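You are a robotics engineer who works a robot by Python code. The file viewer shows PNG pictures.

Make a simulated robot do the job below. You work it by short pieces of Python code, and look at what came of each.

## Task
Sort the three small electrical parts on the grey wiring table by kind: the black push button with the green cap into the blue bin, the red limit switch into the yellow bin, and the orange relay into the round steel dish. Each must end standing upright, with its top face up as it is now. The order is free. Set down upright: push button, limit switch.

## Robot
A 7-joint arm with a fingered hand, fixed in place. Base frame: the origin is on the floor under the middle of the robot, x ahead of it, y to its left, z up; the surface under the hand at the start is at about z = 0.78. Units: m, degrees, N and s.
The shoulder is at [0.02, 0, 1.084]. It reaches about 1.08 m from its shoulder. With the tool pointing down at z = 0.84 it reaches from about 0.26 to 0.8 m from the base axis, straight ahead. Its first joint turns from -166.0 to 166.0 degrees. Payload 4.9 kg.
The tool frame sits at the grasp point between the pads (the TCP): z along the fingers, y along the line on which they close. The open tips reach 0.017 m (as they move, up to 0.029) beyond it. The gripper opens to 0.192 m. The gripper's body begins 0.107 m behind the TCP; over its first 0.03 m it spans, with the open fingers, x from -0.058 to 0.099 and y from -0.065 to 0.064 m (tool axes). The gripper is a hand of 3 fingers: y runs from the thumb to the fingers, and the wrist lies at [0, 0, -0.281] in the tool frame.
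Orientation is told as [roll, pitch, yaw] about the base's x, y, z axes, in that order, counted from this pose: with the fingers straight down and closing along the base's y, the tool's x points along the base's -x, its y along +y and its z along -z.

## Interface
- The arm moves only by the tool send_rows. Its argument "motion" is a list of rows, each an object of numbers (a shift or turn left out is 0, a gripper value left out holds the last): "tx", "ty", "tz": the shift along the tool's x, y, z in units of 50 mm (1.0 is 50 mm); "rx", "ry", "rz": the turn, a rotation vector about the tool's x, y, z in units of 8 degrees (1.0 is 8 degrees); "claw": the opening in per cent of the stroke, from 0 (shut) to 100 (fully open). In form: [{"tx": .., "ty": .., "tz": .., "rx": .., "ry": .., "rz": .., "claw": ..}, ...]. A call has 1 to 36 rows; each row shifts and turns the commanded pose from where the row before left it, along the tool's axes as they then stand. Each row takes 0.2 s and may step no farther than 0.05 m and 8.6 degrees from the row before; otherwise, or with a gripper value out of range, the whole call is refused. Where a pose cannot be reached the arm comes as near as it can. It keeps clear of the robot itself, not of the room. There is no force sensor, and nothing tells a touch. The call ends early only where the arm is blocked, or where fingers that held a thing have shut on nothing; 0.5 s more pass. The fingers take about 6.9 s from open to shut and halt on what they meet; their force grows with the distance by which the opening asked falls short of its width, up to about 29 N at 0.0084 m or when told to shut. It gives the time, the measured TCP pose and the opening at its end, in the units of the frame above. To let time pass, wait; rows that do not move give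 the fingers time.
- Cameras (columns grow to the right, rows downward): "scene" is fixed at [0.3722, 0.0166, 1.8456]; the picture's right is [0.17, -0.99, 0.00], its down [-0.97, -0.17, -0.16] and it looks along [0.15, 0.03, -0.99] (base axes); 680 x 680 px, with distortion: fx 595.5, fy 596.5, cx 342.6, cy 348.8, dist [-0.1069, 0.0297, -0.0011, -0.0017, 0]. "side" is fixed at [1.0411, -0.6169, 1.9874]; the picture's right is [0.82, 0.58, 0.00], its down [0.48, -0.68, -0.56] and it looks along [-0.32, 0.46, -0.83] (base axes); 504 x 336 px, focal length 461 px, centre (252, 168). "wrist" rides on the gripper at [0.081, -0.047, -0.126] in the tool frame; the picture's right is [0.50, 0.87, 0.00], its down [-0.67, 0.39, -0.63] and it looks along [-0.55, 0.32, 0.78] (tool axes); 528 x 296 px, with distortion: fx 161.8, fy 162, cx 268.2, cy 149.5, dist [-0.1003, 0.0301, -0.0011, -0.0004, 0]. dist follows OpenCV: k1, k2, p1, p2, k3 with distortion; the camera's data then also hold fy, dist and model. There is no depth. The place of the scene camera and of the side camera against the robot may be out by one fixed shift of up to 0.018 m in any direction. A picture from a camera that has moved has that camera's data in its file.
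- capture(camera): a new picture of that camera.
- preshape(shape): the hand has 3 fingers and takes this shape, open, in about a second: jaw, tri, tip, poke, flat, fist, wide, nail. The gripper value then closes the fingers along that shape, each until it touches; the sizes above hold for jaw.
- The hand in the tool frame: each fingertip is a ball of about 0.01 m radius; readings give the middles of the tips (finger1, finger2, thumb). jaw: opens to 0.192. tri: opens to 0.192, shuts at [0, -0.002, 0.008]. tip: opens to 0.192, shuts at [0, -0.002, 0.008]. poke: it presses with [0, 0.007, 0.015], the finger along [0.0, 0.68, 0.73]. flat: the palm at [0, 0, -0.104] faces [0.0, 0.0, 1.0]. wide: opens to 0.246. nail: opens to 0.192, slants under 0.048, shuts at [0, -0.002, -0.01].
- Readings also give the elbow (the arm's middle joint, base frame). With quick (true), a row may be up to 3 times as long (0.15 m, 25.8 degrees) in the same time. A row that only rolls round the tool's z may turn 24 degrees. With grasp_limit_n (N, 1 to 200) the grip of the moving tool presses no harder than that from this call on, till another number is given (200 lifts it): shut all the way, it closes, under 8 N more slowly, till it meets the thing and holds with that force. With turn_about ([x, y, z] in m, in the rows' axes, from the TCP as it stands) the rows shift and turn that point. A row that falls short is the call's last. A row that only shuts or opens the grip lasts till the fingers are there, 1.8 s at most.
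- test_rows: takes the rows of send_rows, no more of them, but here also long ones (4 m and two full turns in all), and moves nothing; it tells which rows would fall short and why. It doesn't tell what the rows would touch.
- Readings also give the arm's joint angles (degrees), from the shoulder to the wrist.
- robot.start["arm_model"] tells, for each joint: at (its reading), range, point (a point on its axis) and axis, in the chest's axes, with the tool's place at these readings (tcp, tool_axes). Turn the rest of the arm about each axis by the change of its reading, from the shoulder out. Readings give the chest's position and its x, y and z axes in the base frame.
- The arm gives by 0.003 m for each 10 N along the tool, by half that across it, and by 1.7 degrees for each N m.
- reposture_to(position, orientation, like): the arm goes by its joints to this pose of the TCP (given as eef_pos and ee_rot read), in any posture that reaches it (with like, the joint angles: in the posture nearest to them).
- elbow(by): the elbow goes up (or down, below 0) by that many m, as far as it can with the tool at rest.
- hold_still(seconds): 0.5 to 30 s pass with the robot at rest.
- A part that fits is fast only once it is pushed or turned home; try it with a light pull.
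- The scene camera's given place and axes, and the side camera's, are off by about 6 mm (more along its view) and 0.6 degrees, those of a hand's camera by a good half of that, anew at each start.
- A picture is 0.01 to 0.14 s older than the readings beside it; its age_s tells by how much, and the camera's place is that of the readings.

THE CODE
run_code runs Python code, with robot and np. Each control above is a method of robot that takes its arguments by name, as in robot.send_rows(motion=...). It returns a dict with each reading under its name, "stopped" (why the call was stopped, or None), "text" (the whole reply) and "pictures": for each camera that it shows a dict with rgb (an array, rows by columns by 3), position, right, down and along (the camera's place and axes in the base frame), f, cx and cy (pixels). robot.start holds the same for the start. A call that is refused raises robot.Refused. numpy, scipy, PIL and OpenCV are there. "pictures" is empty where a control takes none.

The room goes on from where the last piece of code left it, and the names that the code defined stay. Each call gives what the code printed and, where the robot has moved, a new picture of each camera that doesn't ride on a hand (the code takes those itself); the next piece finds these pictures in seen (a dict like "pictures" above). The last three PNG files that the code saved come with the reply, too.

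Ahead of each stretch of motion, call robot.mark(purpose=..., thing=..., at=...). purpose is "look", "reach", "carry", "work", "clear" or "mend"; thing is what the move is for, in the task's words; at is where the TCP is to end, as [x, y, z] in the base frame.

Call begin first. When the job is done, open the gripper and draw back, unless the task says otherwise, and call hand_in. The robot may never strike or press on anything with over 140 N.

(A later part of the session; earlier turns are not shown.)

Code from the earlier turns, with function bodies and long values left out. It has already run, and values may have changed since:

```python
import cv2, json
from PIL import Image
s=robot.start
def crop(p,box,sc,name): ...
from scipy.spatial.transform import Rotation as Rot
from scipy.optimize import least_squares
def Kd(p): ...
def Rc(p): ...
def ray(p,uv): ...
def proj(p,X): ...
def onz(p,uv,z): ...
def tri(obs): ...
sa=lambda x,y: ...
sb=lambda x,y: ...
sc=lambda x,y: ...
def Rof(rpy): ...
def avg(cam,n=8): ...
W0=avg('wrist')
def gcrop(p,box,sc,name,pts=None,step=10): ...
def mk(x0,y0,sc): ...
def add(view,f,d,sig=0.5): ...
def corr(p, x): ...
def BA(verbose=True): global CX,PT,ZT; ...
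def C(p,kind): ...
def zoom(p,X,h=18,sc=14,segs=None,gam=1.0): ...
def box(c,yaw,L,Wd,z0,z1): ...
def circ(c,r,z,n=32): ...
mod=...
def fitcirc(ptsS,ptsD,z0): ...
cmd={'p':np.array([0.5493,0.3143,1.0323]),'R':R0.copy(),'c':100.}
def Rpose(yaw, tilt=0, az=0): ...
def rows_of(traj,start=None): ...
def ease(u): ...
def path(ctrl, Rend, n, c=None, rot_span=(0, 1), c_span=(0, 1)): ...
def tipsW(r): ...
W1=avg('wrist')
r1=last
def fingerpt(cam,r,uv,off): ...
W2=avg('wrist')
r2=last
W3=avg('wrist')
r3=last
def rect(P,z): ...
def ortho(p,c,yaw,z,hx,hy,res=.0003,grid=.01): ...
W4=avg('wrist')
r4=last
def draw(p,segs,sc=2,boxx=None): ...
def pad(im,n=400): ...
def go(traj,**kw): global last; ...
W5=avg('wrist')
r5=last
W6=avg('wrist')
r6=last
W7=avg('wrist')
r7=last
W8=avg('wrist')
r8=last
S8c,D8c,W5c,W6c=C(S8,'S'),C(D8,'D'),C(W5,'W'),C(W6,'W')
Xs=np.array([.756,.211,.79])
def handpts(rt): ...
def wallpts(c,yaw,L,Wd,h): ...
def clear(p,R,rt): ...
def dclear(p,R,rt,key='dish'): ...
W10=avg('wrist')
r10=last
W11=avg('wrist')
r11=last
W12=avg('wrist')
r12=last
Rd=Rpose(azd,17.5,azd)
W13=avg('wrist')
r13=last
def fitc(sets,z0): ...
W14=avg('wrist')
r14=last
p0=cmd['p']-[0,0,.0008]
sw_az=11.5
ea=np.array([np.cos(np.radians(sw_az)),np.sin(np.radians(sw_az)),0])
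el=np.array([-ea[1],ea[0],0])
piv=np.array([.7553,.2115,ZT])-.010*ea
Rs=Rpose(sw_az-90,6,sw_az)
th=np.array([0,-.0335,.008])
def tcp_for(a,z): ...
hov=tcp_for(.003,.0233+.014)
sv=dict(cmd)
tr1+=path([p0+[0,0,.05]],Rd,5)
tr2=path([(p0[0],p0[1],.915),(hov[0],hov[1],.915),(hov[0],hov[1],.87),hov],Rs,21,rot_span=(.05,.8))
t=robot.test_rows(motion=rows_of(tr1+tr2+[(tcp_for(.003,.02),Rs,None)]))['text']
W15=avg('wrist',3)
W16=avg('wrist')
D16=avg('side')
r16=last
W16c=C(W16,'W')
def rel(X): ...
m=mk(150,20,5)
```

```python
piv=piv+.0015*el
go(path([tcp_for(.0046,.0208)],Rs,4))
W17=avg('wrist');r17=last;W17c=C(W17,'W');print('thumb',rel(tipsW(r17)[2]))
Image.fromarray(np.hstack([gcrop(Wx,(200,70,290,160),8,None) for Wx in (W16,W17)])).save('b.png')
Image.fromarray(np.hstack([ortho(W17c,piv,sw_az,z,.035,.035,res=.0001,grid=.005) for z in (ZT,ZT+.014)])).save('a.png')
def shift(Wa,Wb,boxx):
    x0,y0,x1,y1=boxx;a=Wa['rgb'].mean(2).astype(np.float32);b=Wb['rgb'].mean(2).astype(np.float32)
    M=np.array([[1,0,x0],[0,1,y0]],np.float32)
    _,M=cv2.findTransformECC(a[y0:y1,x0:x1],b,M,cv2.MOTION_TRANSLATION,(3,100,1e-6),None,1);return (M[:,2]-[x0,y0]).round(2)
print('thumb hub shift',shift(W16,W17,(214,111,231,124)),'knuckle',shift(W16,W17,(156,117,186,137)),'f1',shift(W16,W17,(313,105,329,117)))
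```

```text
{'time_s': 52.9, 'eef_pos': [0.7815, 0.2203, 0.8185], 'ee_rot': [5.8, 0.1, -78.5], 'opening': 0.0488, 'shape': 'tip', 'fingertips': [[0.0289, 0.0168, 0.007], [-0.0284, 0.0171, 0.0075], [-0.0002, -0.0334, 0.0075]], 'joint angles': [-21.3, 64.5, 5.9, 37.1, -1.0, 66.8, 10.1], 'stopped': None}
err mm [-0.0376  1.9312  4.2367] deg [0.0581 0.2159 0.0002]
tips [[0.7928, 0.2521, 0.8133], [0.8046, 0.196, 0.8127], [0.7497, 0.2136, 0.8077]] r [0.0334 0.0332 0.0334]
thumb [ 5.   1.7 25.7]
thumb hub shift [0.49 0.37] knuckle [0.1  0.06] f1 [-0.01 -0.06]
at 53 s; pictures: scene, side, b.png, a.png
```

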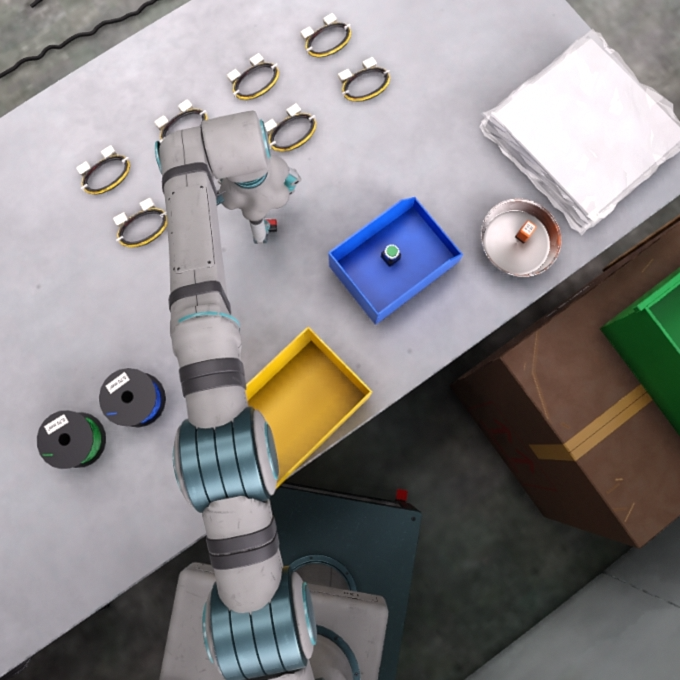

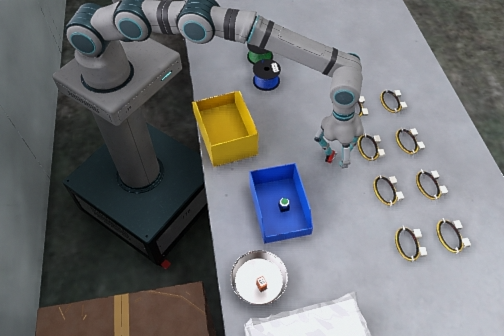

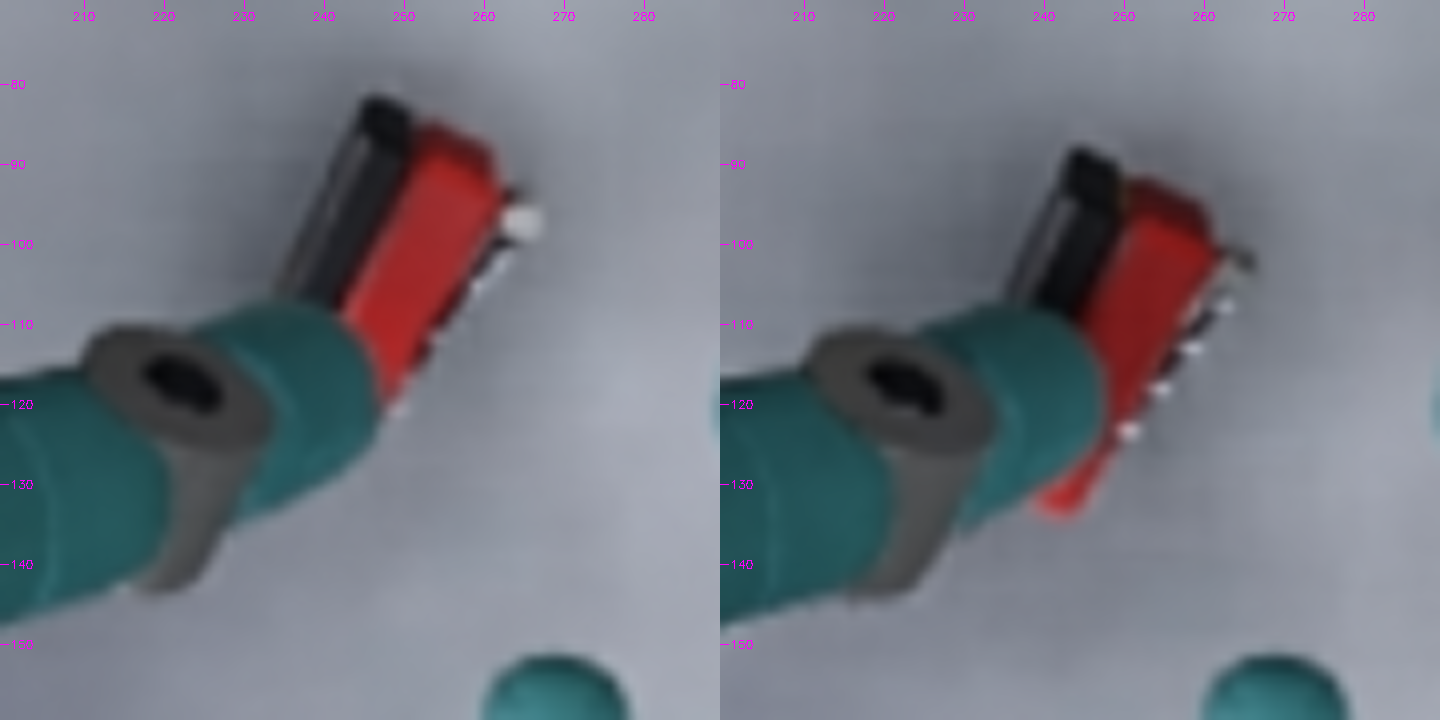

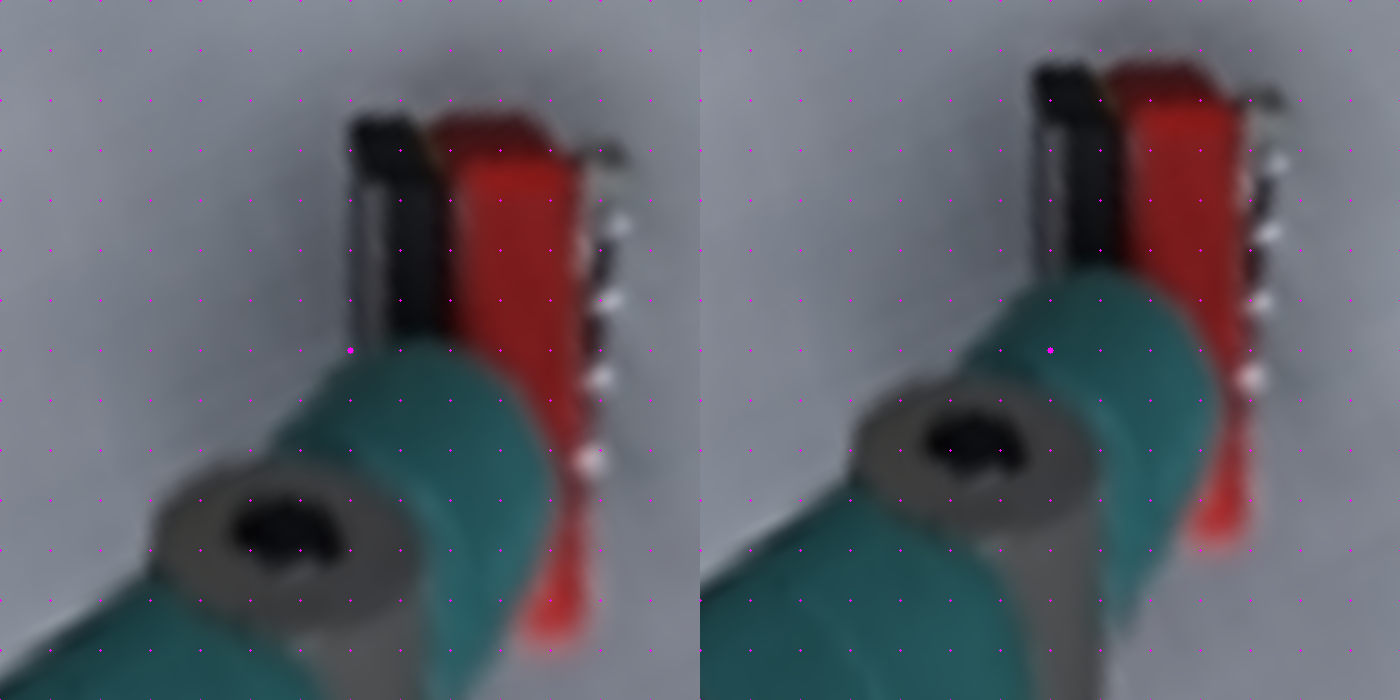

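```python
robot.mark(purpose='mend',thing='red limit switch',at=tcp_for(-.029,.021).tolist())
tr=[(tcp_for(a/1000,z/1000),Rs,None) for a,z in((3.4,22.0),(1.5,22.8),(-.6,23.2),(-2.8,23.4),(-5,23.4),(-7,23.3))]
go(tr)
W18=avg('wrist');r18=last;W18c=C(W18,'W');print('thumb',rel(tipsW(r18)[2]))
Image.fromarray(np.hstack([gcrop(Wx,(200,70,290,160),8,None) for Wx in (W17,W18)])).save('b.png')
Image.fromarray(np.hstack([ortho(W18c,piv,sw_az,z,.035,.035,res=.0001,grid=.005) for z in (ZT,ZT+.014)])).save('a.png')
print('thumb hub shift',shift(W16,W18,(214,111,231,124)))
```

```text
{'time_s': 55.1, 'eef_pos': [0.77, 0.217, 0.8172], 'ee_rot': [5.9, 0.2, -78.6], 'opening': 0.0487, 'shape': 'tip', 'fingertips': [[0.0289, 0.0168, 0.007], [-0.0284, 0.0171, 0.0075], [0.0005, -0.0342, 0.008]], 'joint angles': [-21.4, 59.8, 8.4, 41.9, -1.0, 64.0, 10.3], 'stopped': None}
err mm [-0.1704  0.9438  0.4367] deg [ 0.1762  0.1377 -0.0998]
tips [[0.7814, 0.2488, 0.8121], [0.793, 0.1927, 0.8114], [0.7374, 0.211, 0.8057]] r [0.0334 0.0332 0.0342]
thumb [-7.7  1.6 23.7]
thumb hub shift [0.24 0.18]
at 55 s; pictures: scene, side, b.png, a.png
```

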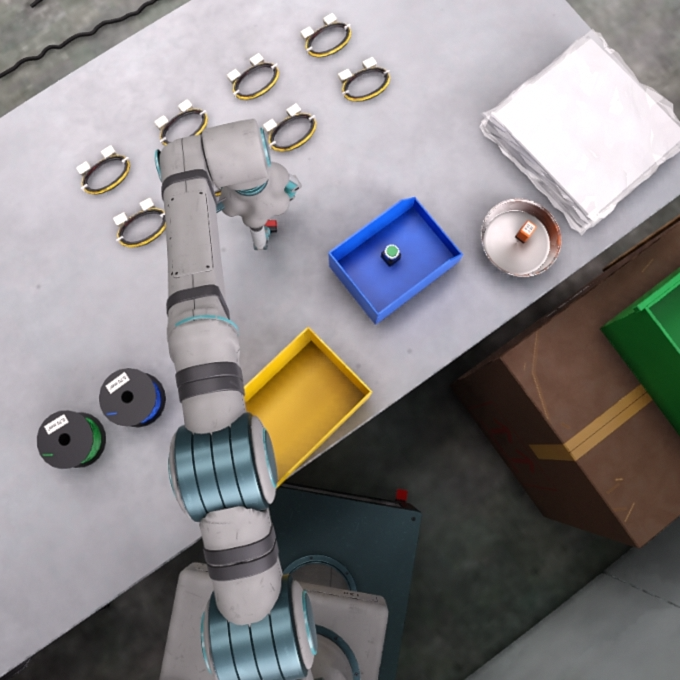

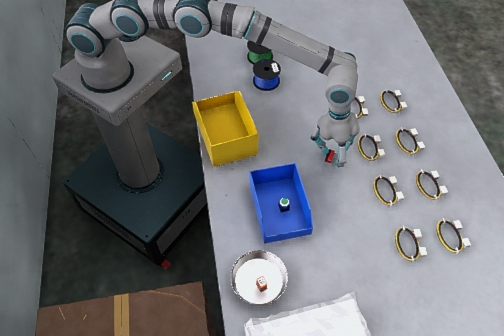

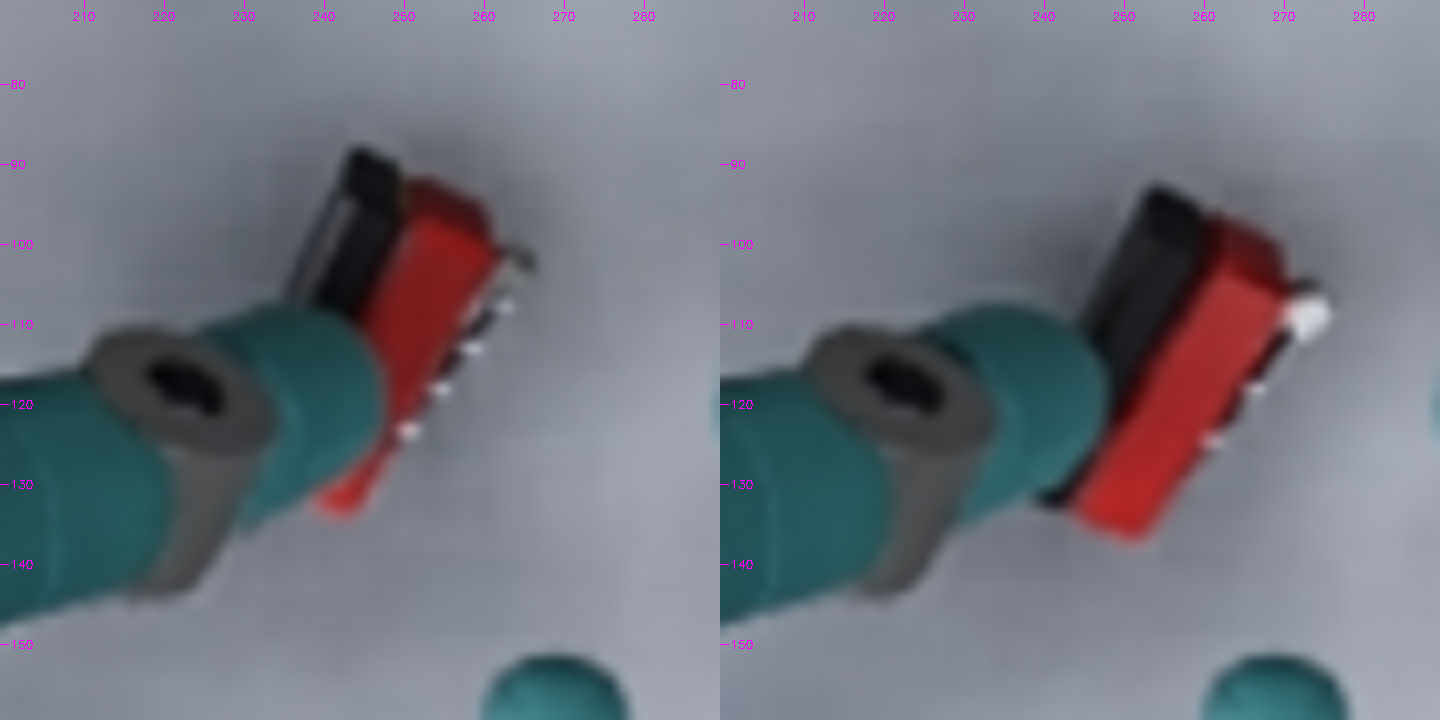

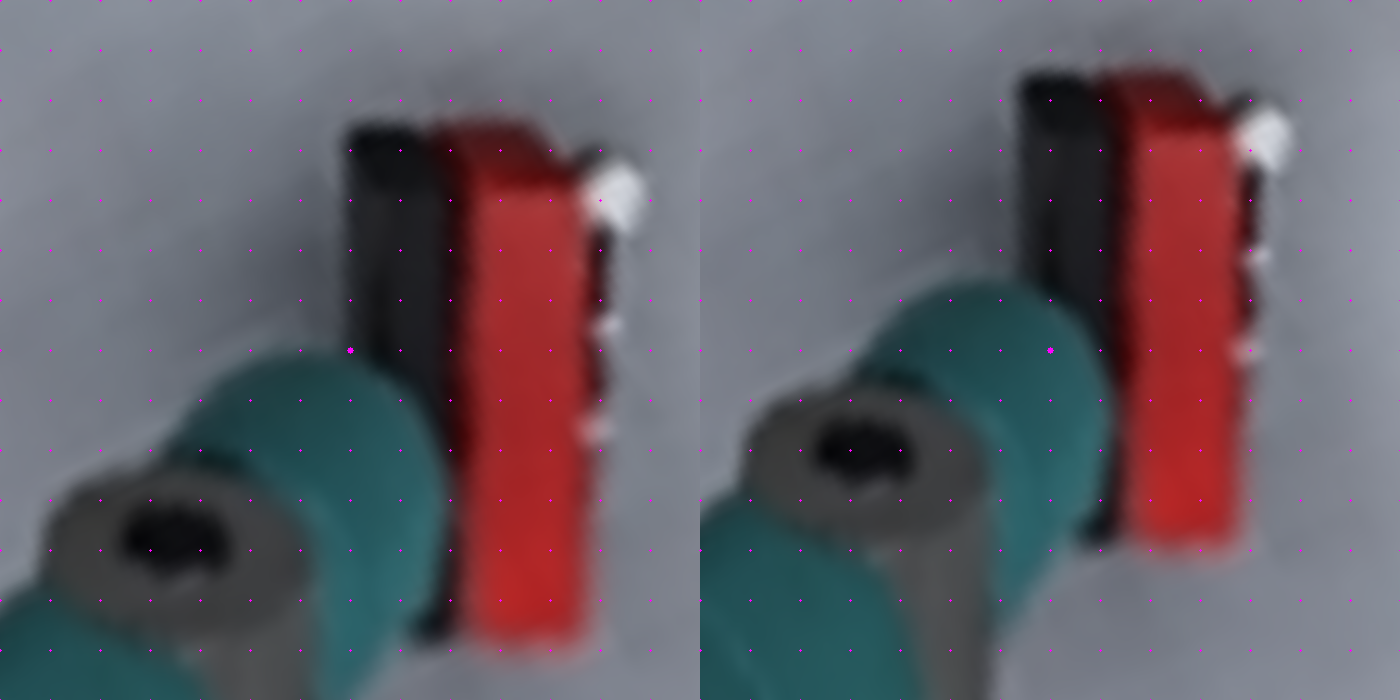

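```python
print(rel(W17c['position']),rel(W18c['position']))
def swpts(P,x):
    # P: (h,l,w) in mm; x: shift a, shift l, roll, yaw, z of pivot
    P=np.atleast_2d(P).astype(float);t=np.radians(x[2]);y=np.radians(x[3])
    a=P[:,0]*np.cos(t)-P[:,2]*np.sin(t);z=P[:,0]*np.sin(t)+P[:,2]*np.cos(t);l=P[:,1]
    a,l=a*np.cos(y)-l*np.sin(y)+x[0],a*np.sin(y)+l*np.cos(y)+x[1]
    return piv+(np.outer(a,ea)+np.outer(l,el)+np.outer(z+x[4],[0,0,1]))/1000
def swsegs(x,Wd=15,H=20):
    sg=[]
    for h in(0,8,H):
        Q=swpts([(h,21,0),(h,21,Wd),(h,-21,Wd)],x);sg+=[(Q[0],Q[1]),(Q[1],Q[2])]
    for l,w in((21,0),(21,Wd),(-21,Wd)): sg.append(tuple(swpts([(0,l,w),(H,l,w)],x)))
    sg.append(tuple(swpts([(0,21,0),(0,-21,0)],x)));return sg
Xs=np.array([.754,.213,.792])
Image.fromarray(np.vstack([np.hstack([zoom(c,Xs,h=28,sc=11,gam=.5,segs=sg) for c,sg in((W17c,None),(W18c,None))]),np.hstack([zoom(c,Xs,h=28,sc=11,gam=.5,segs=sg) for c,sg in((W17c,swsegs([0,2,0,0,0])),(W18c,swsegs([3,1.5,15,0,0])))])])).save('a.png')
D18=avg('side');S18=avg('scene')
Image.fromarray(np.hstack([zoom(c,Xs,h=12,sc=16,gam=.7) for c in(C(D16,'D'),C(D18,'D'))]+[zoom(c,Xs,h=16,sc=12,gam=.7) for c in(S8c,C(S18,'S'))])).save('b.png')
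```

```text
[-19.6  81.4 157. ] [-30.3  80.3 157.1]
at 55 s; pictures: a.png, b.png
```

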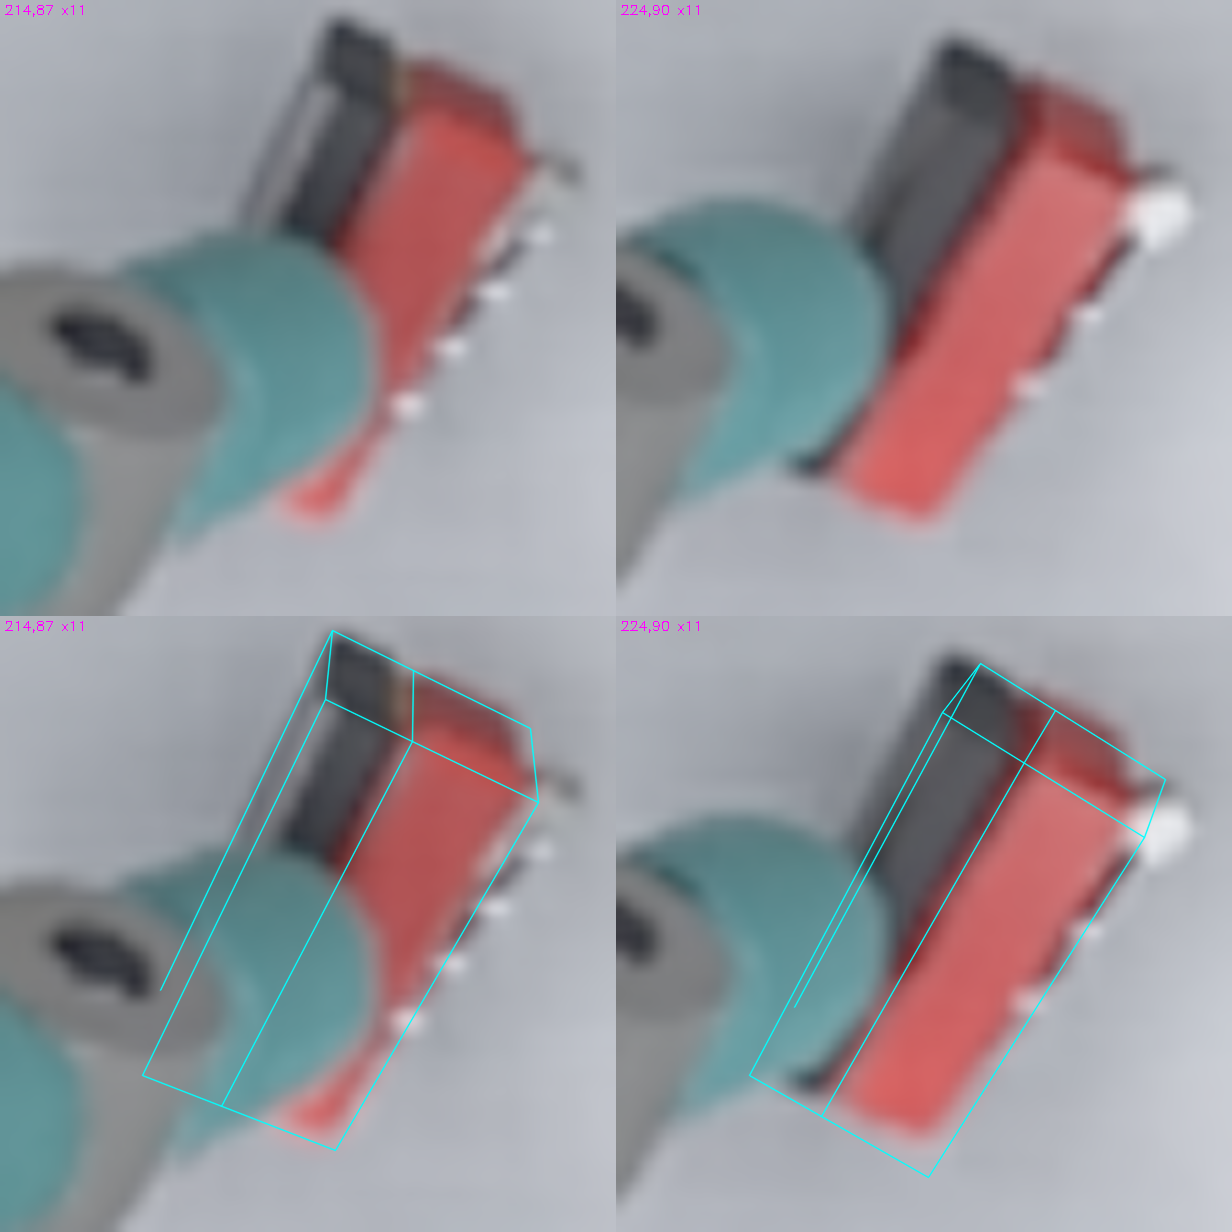

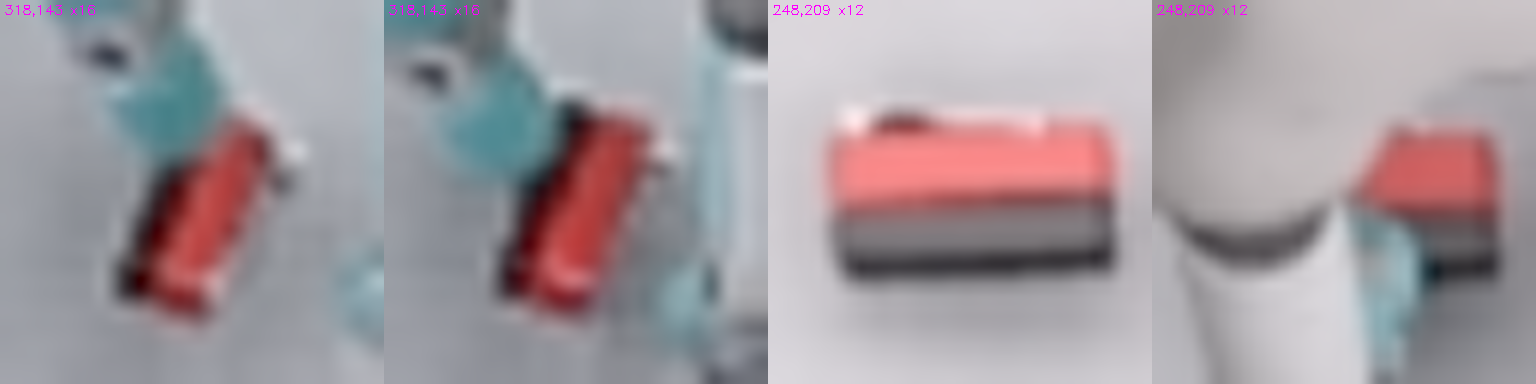

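```python
pairs=[(W0,s),(W1,r1),(W2,r2),(W3,r3),(W4,r4),(W5,r5),(W6,r6),(W7,r7),(W8,r8),(W10,r10),(W11,r11),(W12,r12),(W13,r13),(W14,r14),(W16,r16),(W17,r17),(W18,r18)]
offs=np.array([Rof(r['ee_rot']).T@(w_['position']-np.array(r['eef_pos'])) for w_,r in pairs]);print(offs.mean(0),offs.std(0))
Rtc=Rot.from_matrix([Rof(r['ee_rot']).T@Rc(w_) for w_,r in pairs]).mean().as_matrix();otc=offs.mean(0)
def tcpW(w_): R=Rc(w_)@Rtc.T; return w_['position']-R@otc,R
for w_,r in pairs: print(tcpW(w_)[0],np.array(r['eef_pos']))
for w_,r in pairs[-3:]:
    p_,R_=tcpW(w_);print(rel(p_+R_@th))
```

```text
[ 0.0807 -0.0472 -0.1249] [0.001  0.0009 0.0009]
[0.55   0.3147 1.0308] [0.5494 0.3141 1.0321]
[0.7374 0.1532 0.8539] [0.7367 0.1533 0.8537]
[0.7356 0.1548 0.8312] [0.736  0.1536 0.8297]
[0.7351 0.154  0.8028] [0.735  0.1535 0.8037]
[0.6847 0.1454 0.9498] [0.6855 0.145  0.95  ]
[0.641  0.1425 0.8445] [0.6417 0.1433 0.8457]
[0.6391 0.1415 0.8182] [0.6394 0.1428 0.8173]
[0.6395 0.1419 0.8223] [0.639  0.1418 0.8218]
[ 0.7342 -0.0288  0.8203] [ 0.734  -0.0267  0.8201]
[0.8856 0.086  0.8515] [0.8871 0.0867 0.852 ]
[0.8852 0.0873 0.8123] [0.8853 0.0858 0.8119]
[0.8852 0.0866 0.8155] [0.8868 0.0877 0.8153]
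[ 0.8184 -0.2622  0.838 ] [ 0.8193 -0.2636  0.8398]
[ 0.8162 -0.2617  0.8246] [ 0.8169 -0.2608  0.8242]
[0.7821 0.2165 0.8328] [0.7815 0.2173 0.8317]
[0.7814 0.2193 0.8175] [0.7815 0.2203 0.8185]
[0.7709 0.2162 0.8174] [0.77   0.217  0.8172]
[ 4.7 -2.  39.5]
[ 4.6  0.9 24.1]
[-6.3  0.  24.1]
at 55 s; pictures: none, as the robot has not moved
```

```python
tr=[(tcp_for(a/1000,z/1000),Rs,None) for a,z in((-5.5,26.),(-1,27.5),(3,26.8),(4.2,24),(4.2,21.3),(3.2,21.2),(1.4,21.3),(-.8,21.4),(-3,21.4),(-5.2,21.2),(-7.2,20.9))]
go(tr)
def look(prev):
    w_=avg('wrist');wc=C(w_,'W');p_,R_=tcpW(w_);print('thumb',rel(tipsW(last)[2]),rel(p_+R_@th),'hub shift',shift(W16,w_,(214,111,231,124)))
    Image.fromarray(np.hstack([gcrop(Wx,(205,75,295,165),8,None) for Wx in (prev,w_)])).save('b.png')
    d_=avg('side');s_=avg('scene')
    Image.fromarray(np.hstack([zoom(c,Xs,h=12,sc=16,gam=.7) for c in(C(D16,'D'),C(d_,'D'))]+[zoom(c,Xs,h=16,sc=12,gam=.7) for c in(S8c,C(s_,'S'))])).save('c.png')
    Image.fromarray(np.hstack([ortho(wc,piv,sw_az,z,.035,.035,res=.0001,grid=.005) for z in (ZT,ZT+.02)])).save('a.png')
    return w_
W19=look(W18);r19=last
```

```text
{'time_s': 58.4, 'eef_pos': [0.7694, 0.218, 0.8129], 'ee_rot': [5.8, 0.1, -78.6], 'opening': 0.0496, 'shape': 'tip', 'fingertips': [[0.0289, 0.0168, 0.007], [-0.0284, 0.0171, 0.0075], [-0.0002, -0.0341, 0.0069]], 'joint angles': [-21.5, 60.6, 8.3, 41.3, -1.0, 64.1, 10.3], 'stopped': None}
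err mm [-0.5744  1.9837 -1.4633] deg [ 0.0583  0.2159 -0.0998]
tips [[0.7808, 0.2498, 0.8077], [0.7924, 0.1937, 0.8071], [0.7369, 0.2113, 0.8026]] r [0.0334 0.0332 0.0341]
thumb [-8.1  1.9 20.6] [-5.7  1.  20.2] hub shift [0.01 0.16]
at 59 s; pictures: scene, side, b.png, c.png, a.png
```

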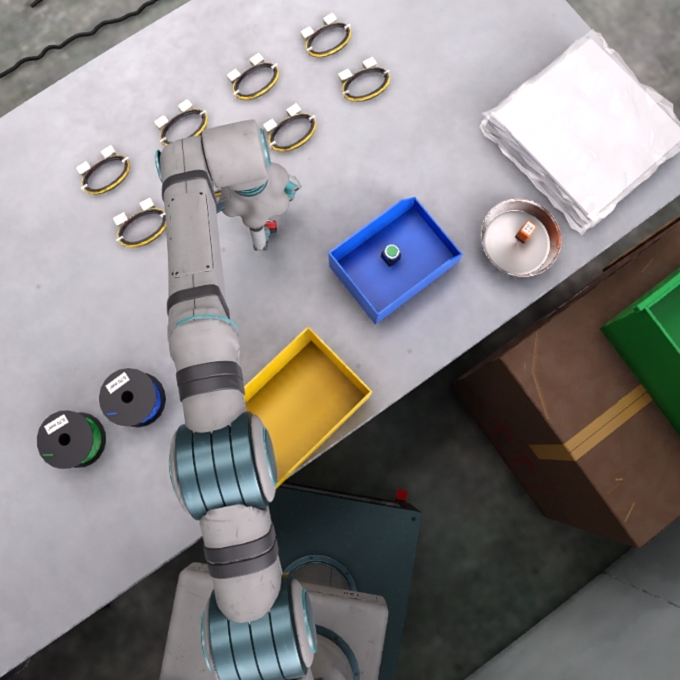

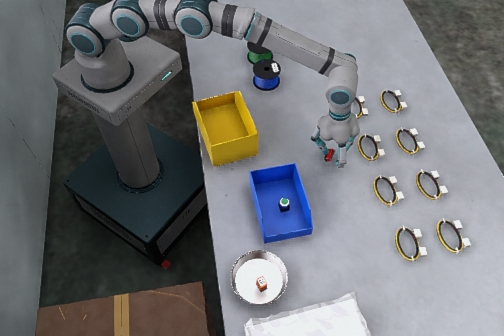

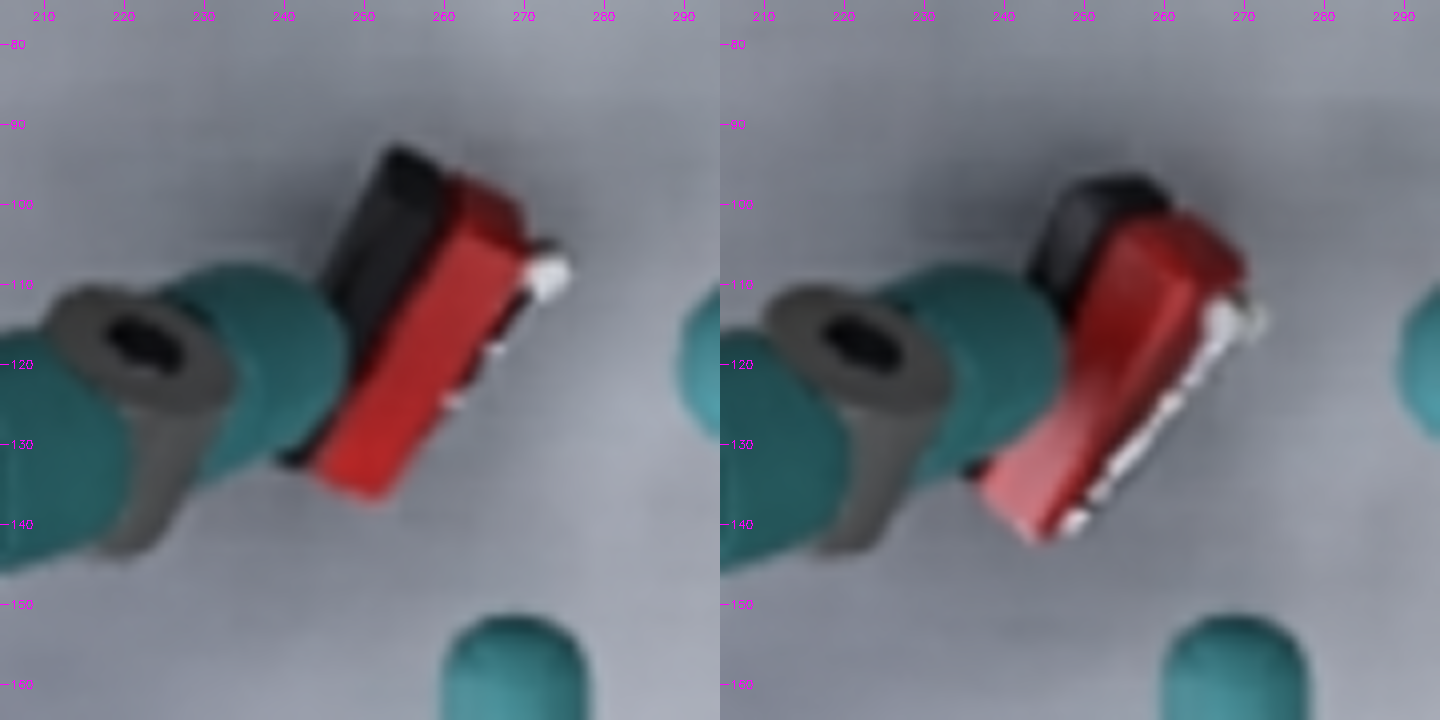

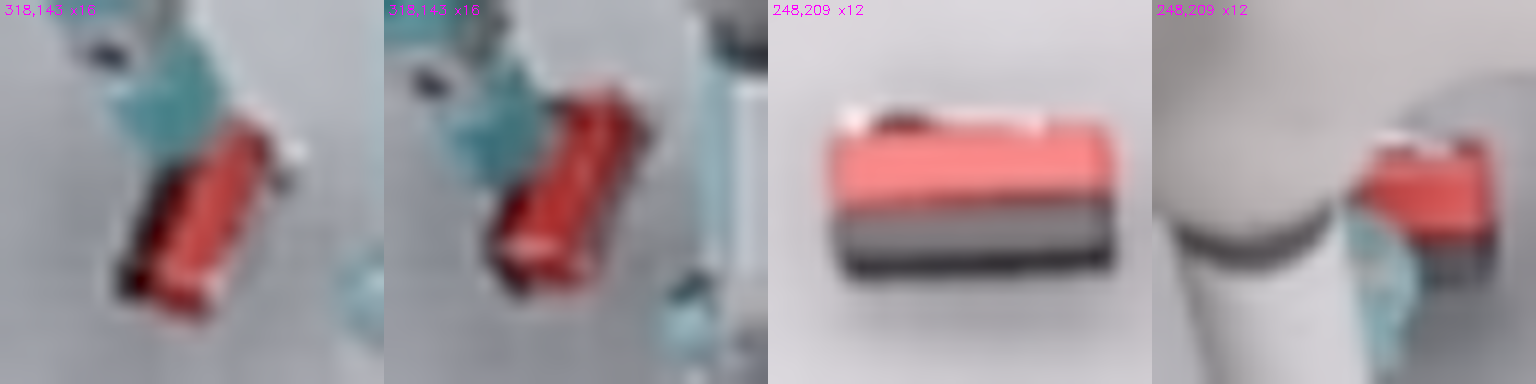

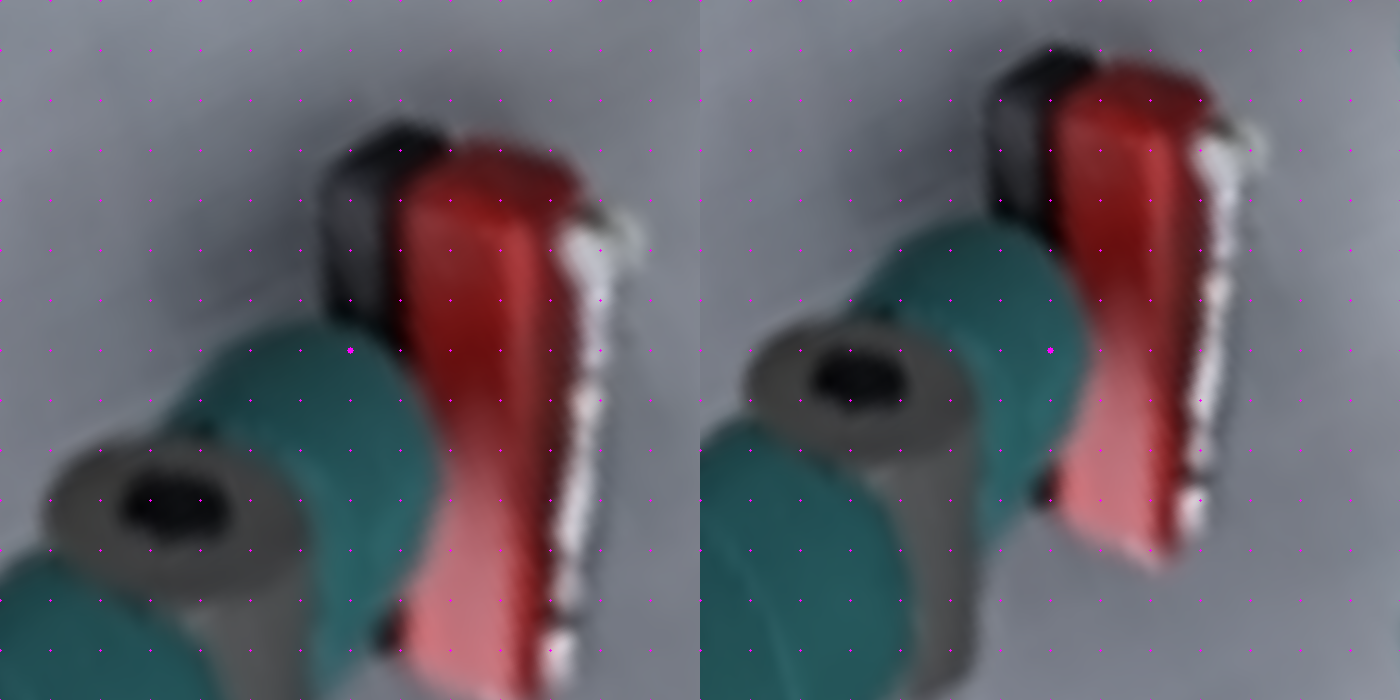

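```python
W19c=C(W19,'W')
def fromortho(cam,X_,Y_,z=ZT): return proj(cam,piv*[1,1,0]+[0,0,z]+ea*(X_-350)/1e4+el*(350-Y_)/1e4)[0]
def fitsw(cam,data,x0):
    P=np.array([d[0] for d in data]);U=np.array([fromortho(cam,*d[1]) for d in data])
    o=least_squares(lambda x:np.r_[(proj(cam,swpts(P,x))-U).ravel(),x[4]*1.],x0);return o.x.round(1),o.fun.round(1)
f17=fitsw(W17c,[((0,20.5,0),(350,118)),((0,20.5,14),(368,182)),((19,20.5,14),(580,158)),((19,-20.5,14),(585,635)),((19,20.5,0),(535,112))],[0,2,0,0,0]);print(f17)
f19=fitsw(W19c,[((0,20.5,0),(405,121)),((0,20.5,14),(320,185)),((19,20.5,14),(528,232)),((19,-20.5,14),(525,708)),((19,20.5,0),(585,180)),((8,-20.5,14),(403,660))],[5,2,40,0,0]);print(f19)
Image.fromarray(np.hstack([zoom(c,Xs,h=30,sc=11,gam=.6,segs=swsegs(f[0],14,19)) for c,f in((W17c,f17),(W19c,f19))])).save('a.png')
```

```text
(array([ 0.2,  2.7, -0.8,  1.2,  0.2]), array([-0.2, -0. ,  0.4, -0.5, -0.8,  0.9,  0.6, -0.8,  0.1,  0.3,  0.2]))
(array([ 4.8,  1.6, 40. ,  0.2,  0. ]), array([-1. ,  0.3,  1.1, -0.6, -0.4, -0. , -0.2,  0.5,  0.1,  0. ,  0.5,
       -0.2,  0. ]))
at 59 s; pictures: a.png
```

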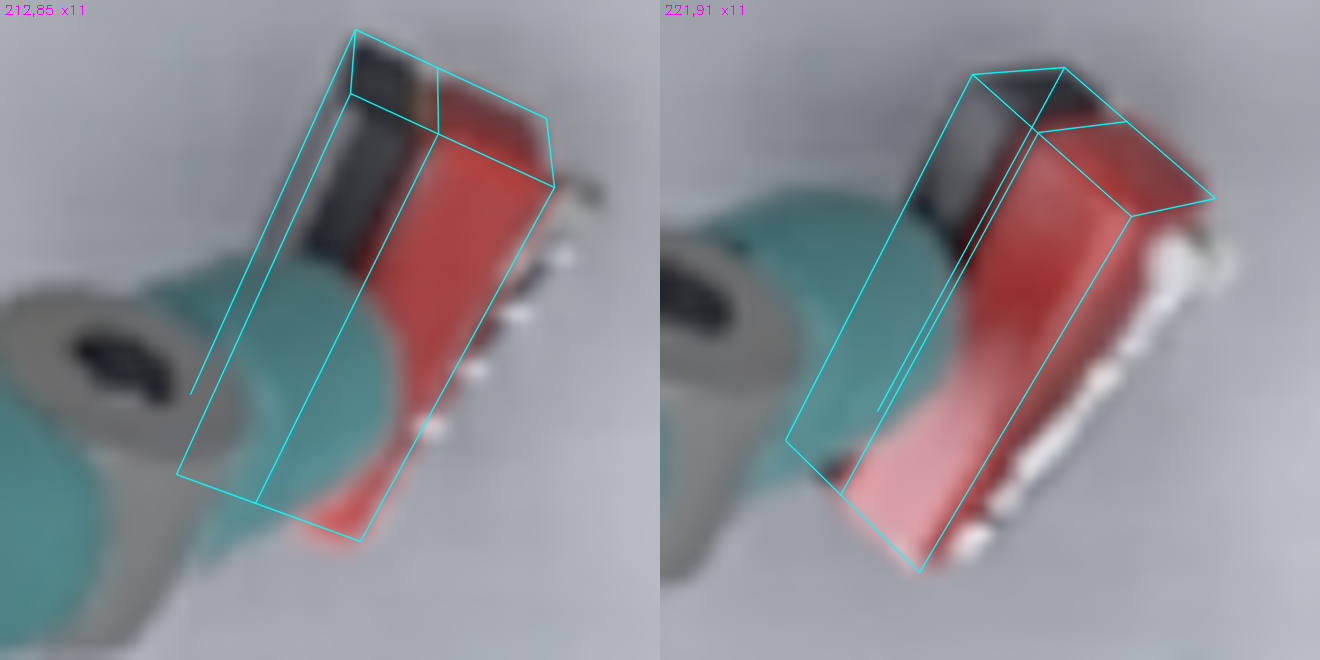

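```python
robot.mark(purpose='mend',thing='red limit switch',at=tcp_for(-.016,.013).tolist())
tr=[(tcp_for(a/1000,z/1000),Rs,None) for a,z in((-7.0,17.3),(-7.0,14.0),(-7.2,12.8),(-9,12.8),(-11.5,12.8),(-14,12.8),(-16,13))]
go(tr)
W20=look(W19);r20=last
```

```text
{'time_s': 60.5, 'eef_pos': [0.7625, 0.2161, 0.8067], 'ee_rot': [5.8, 0.1, -78.6], 'opening': 0.0477, 'shape': 'tip', 'fingertips': [[0.0289, 0.0168, 0.007], [-0.0293, 0.0169, 0.0082], [0.0006, -0.0334, 0.0085]], 'joint angles': [-21.7, 58.1, 10.1, 44.4, -1.0, 61.6, 10.6], 'stopped': None}
err mm [1.1489 1.8382 0.2367] deg [ 0.0583  0.2159 -0.0998]
tips [[0.7739, 0.2479, 0.8015], [0.7856, 0.1909, 0.8002], [0.7306, 0.2103, 0.7949]] r [0.0334 0.0338 0.0334]
thumb [-14.4   2.2  12.9] [-16.4   1.3  12.7] hub shift [0.73 0.35]
at 60 s; pictures: scene, side, b.png, c.png, a.png
```

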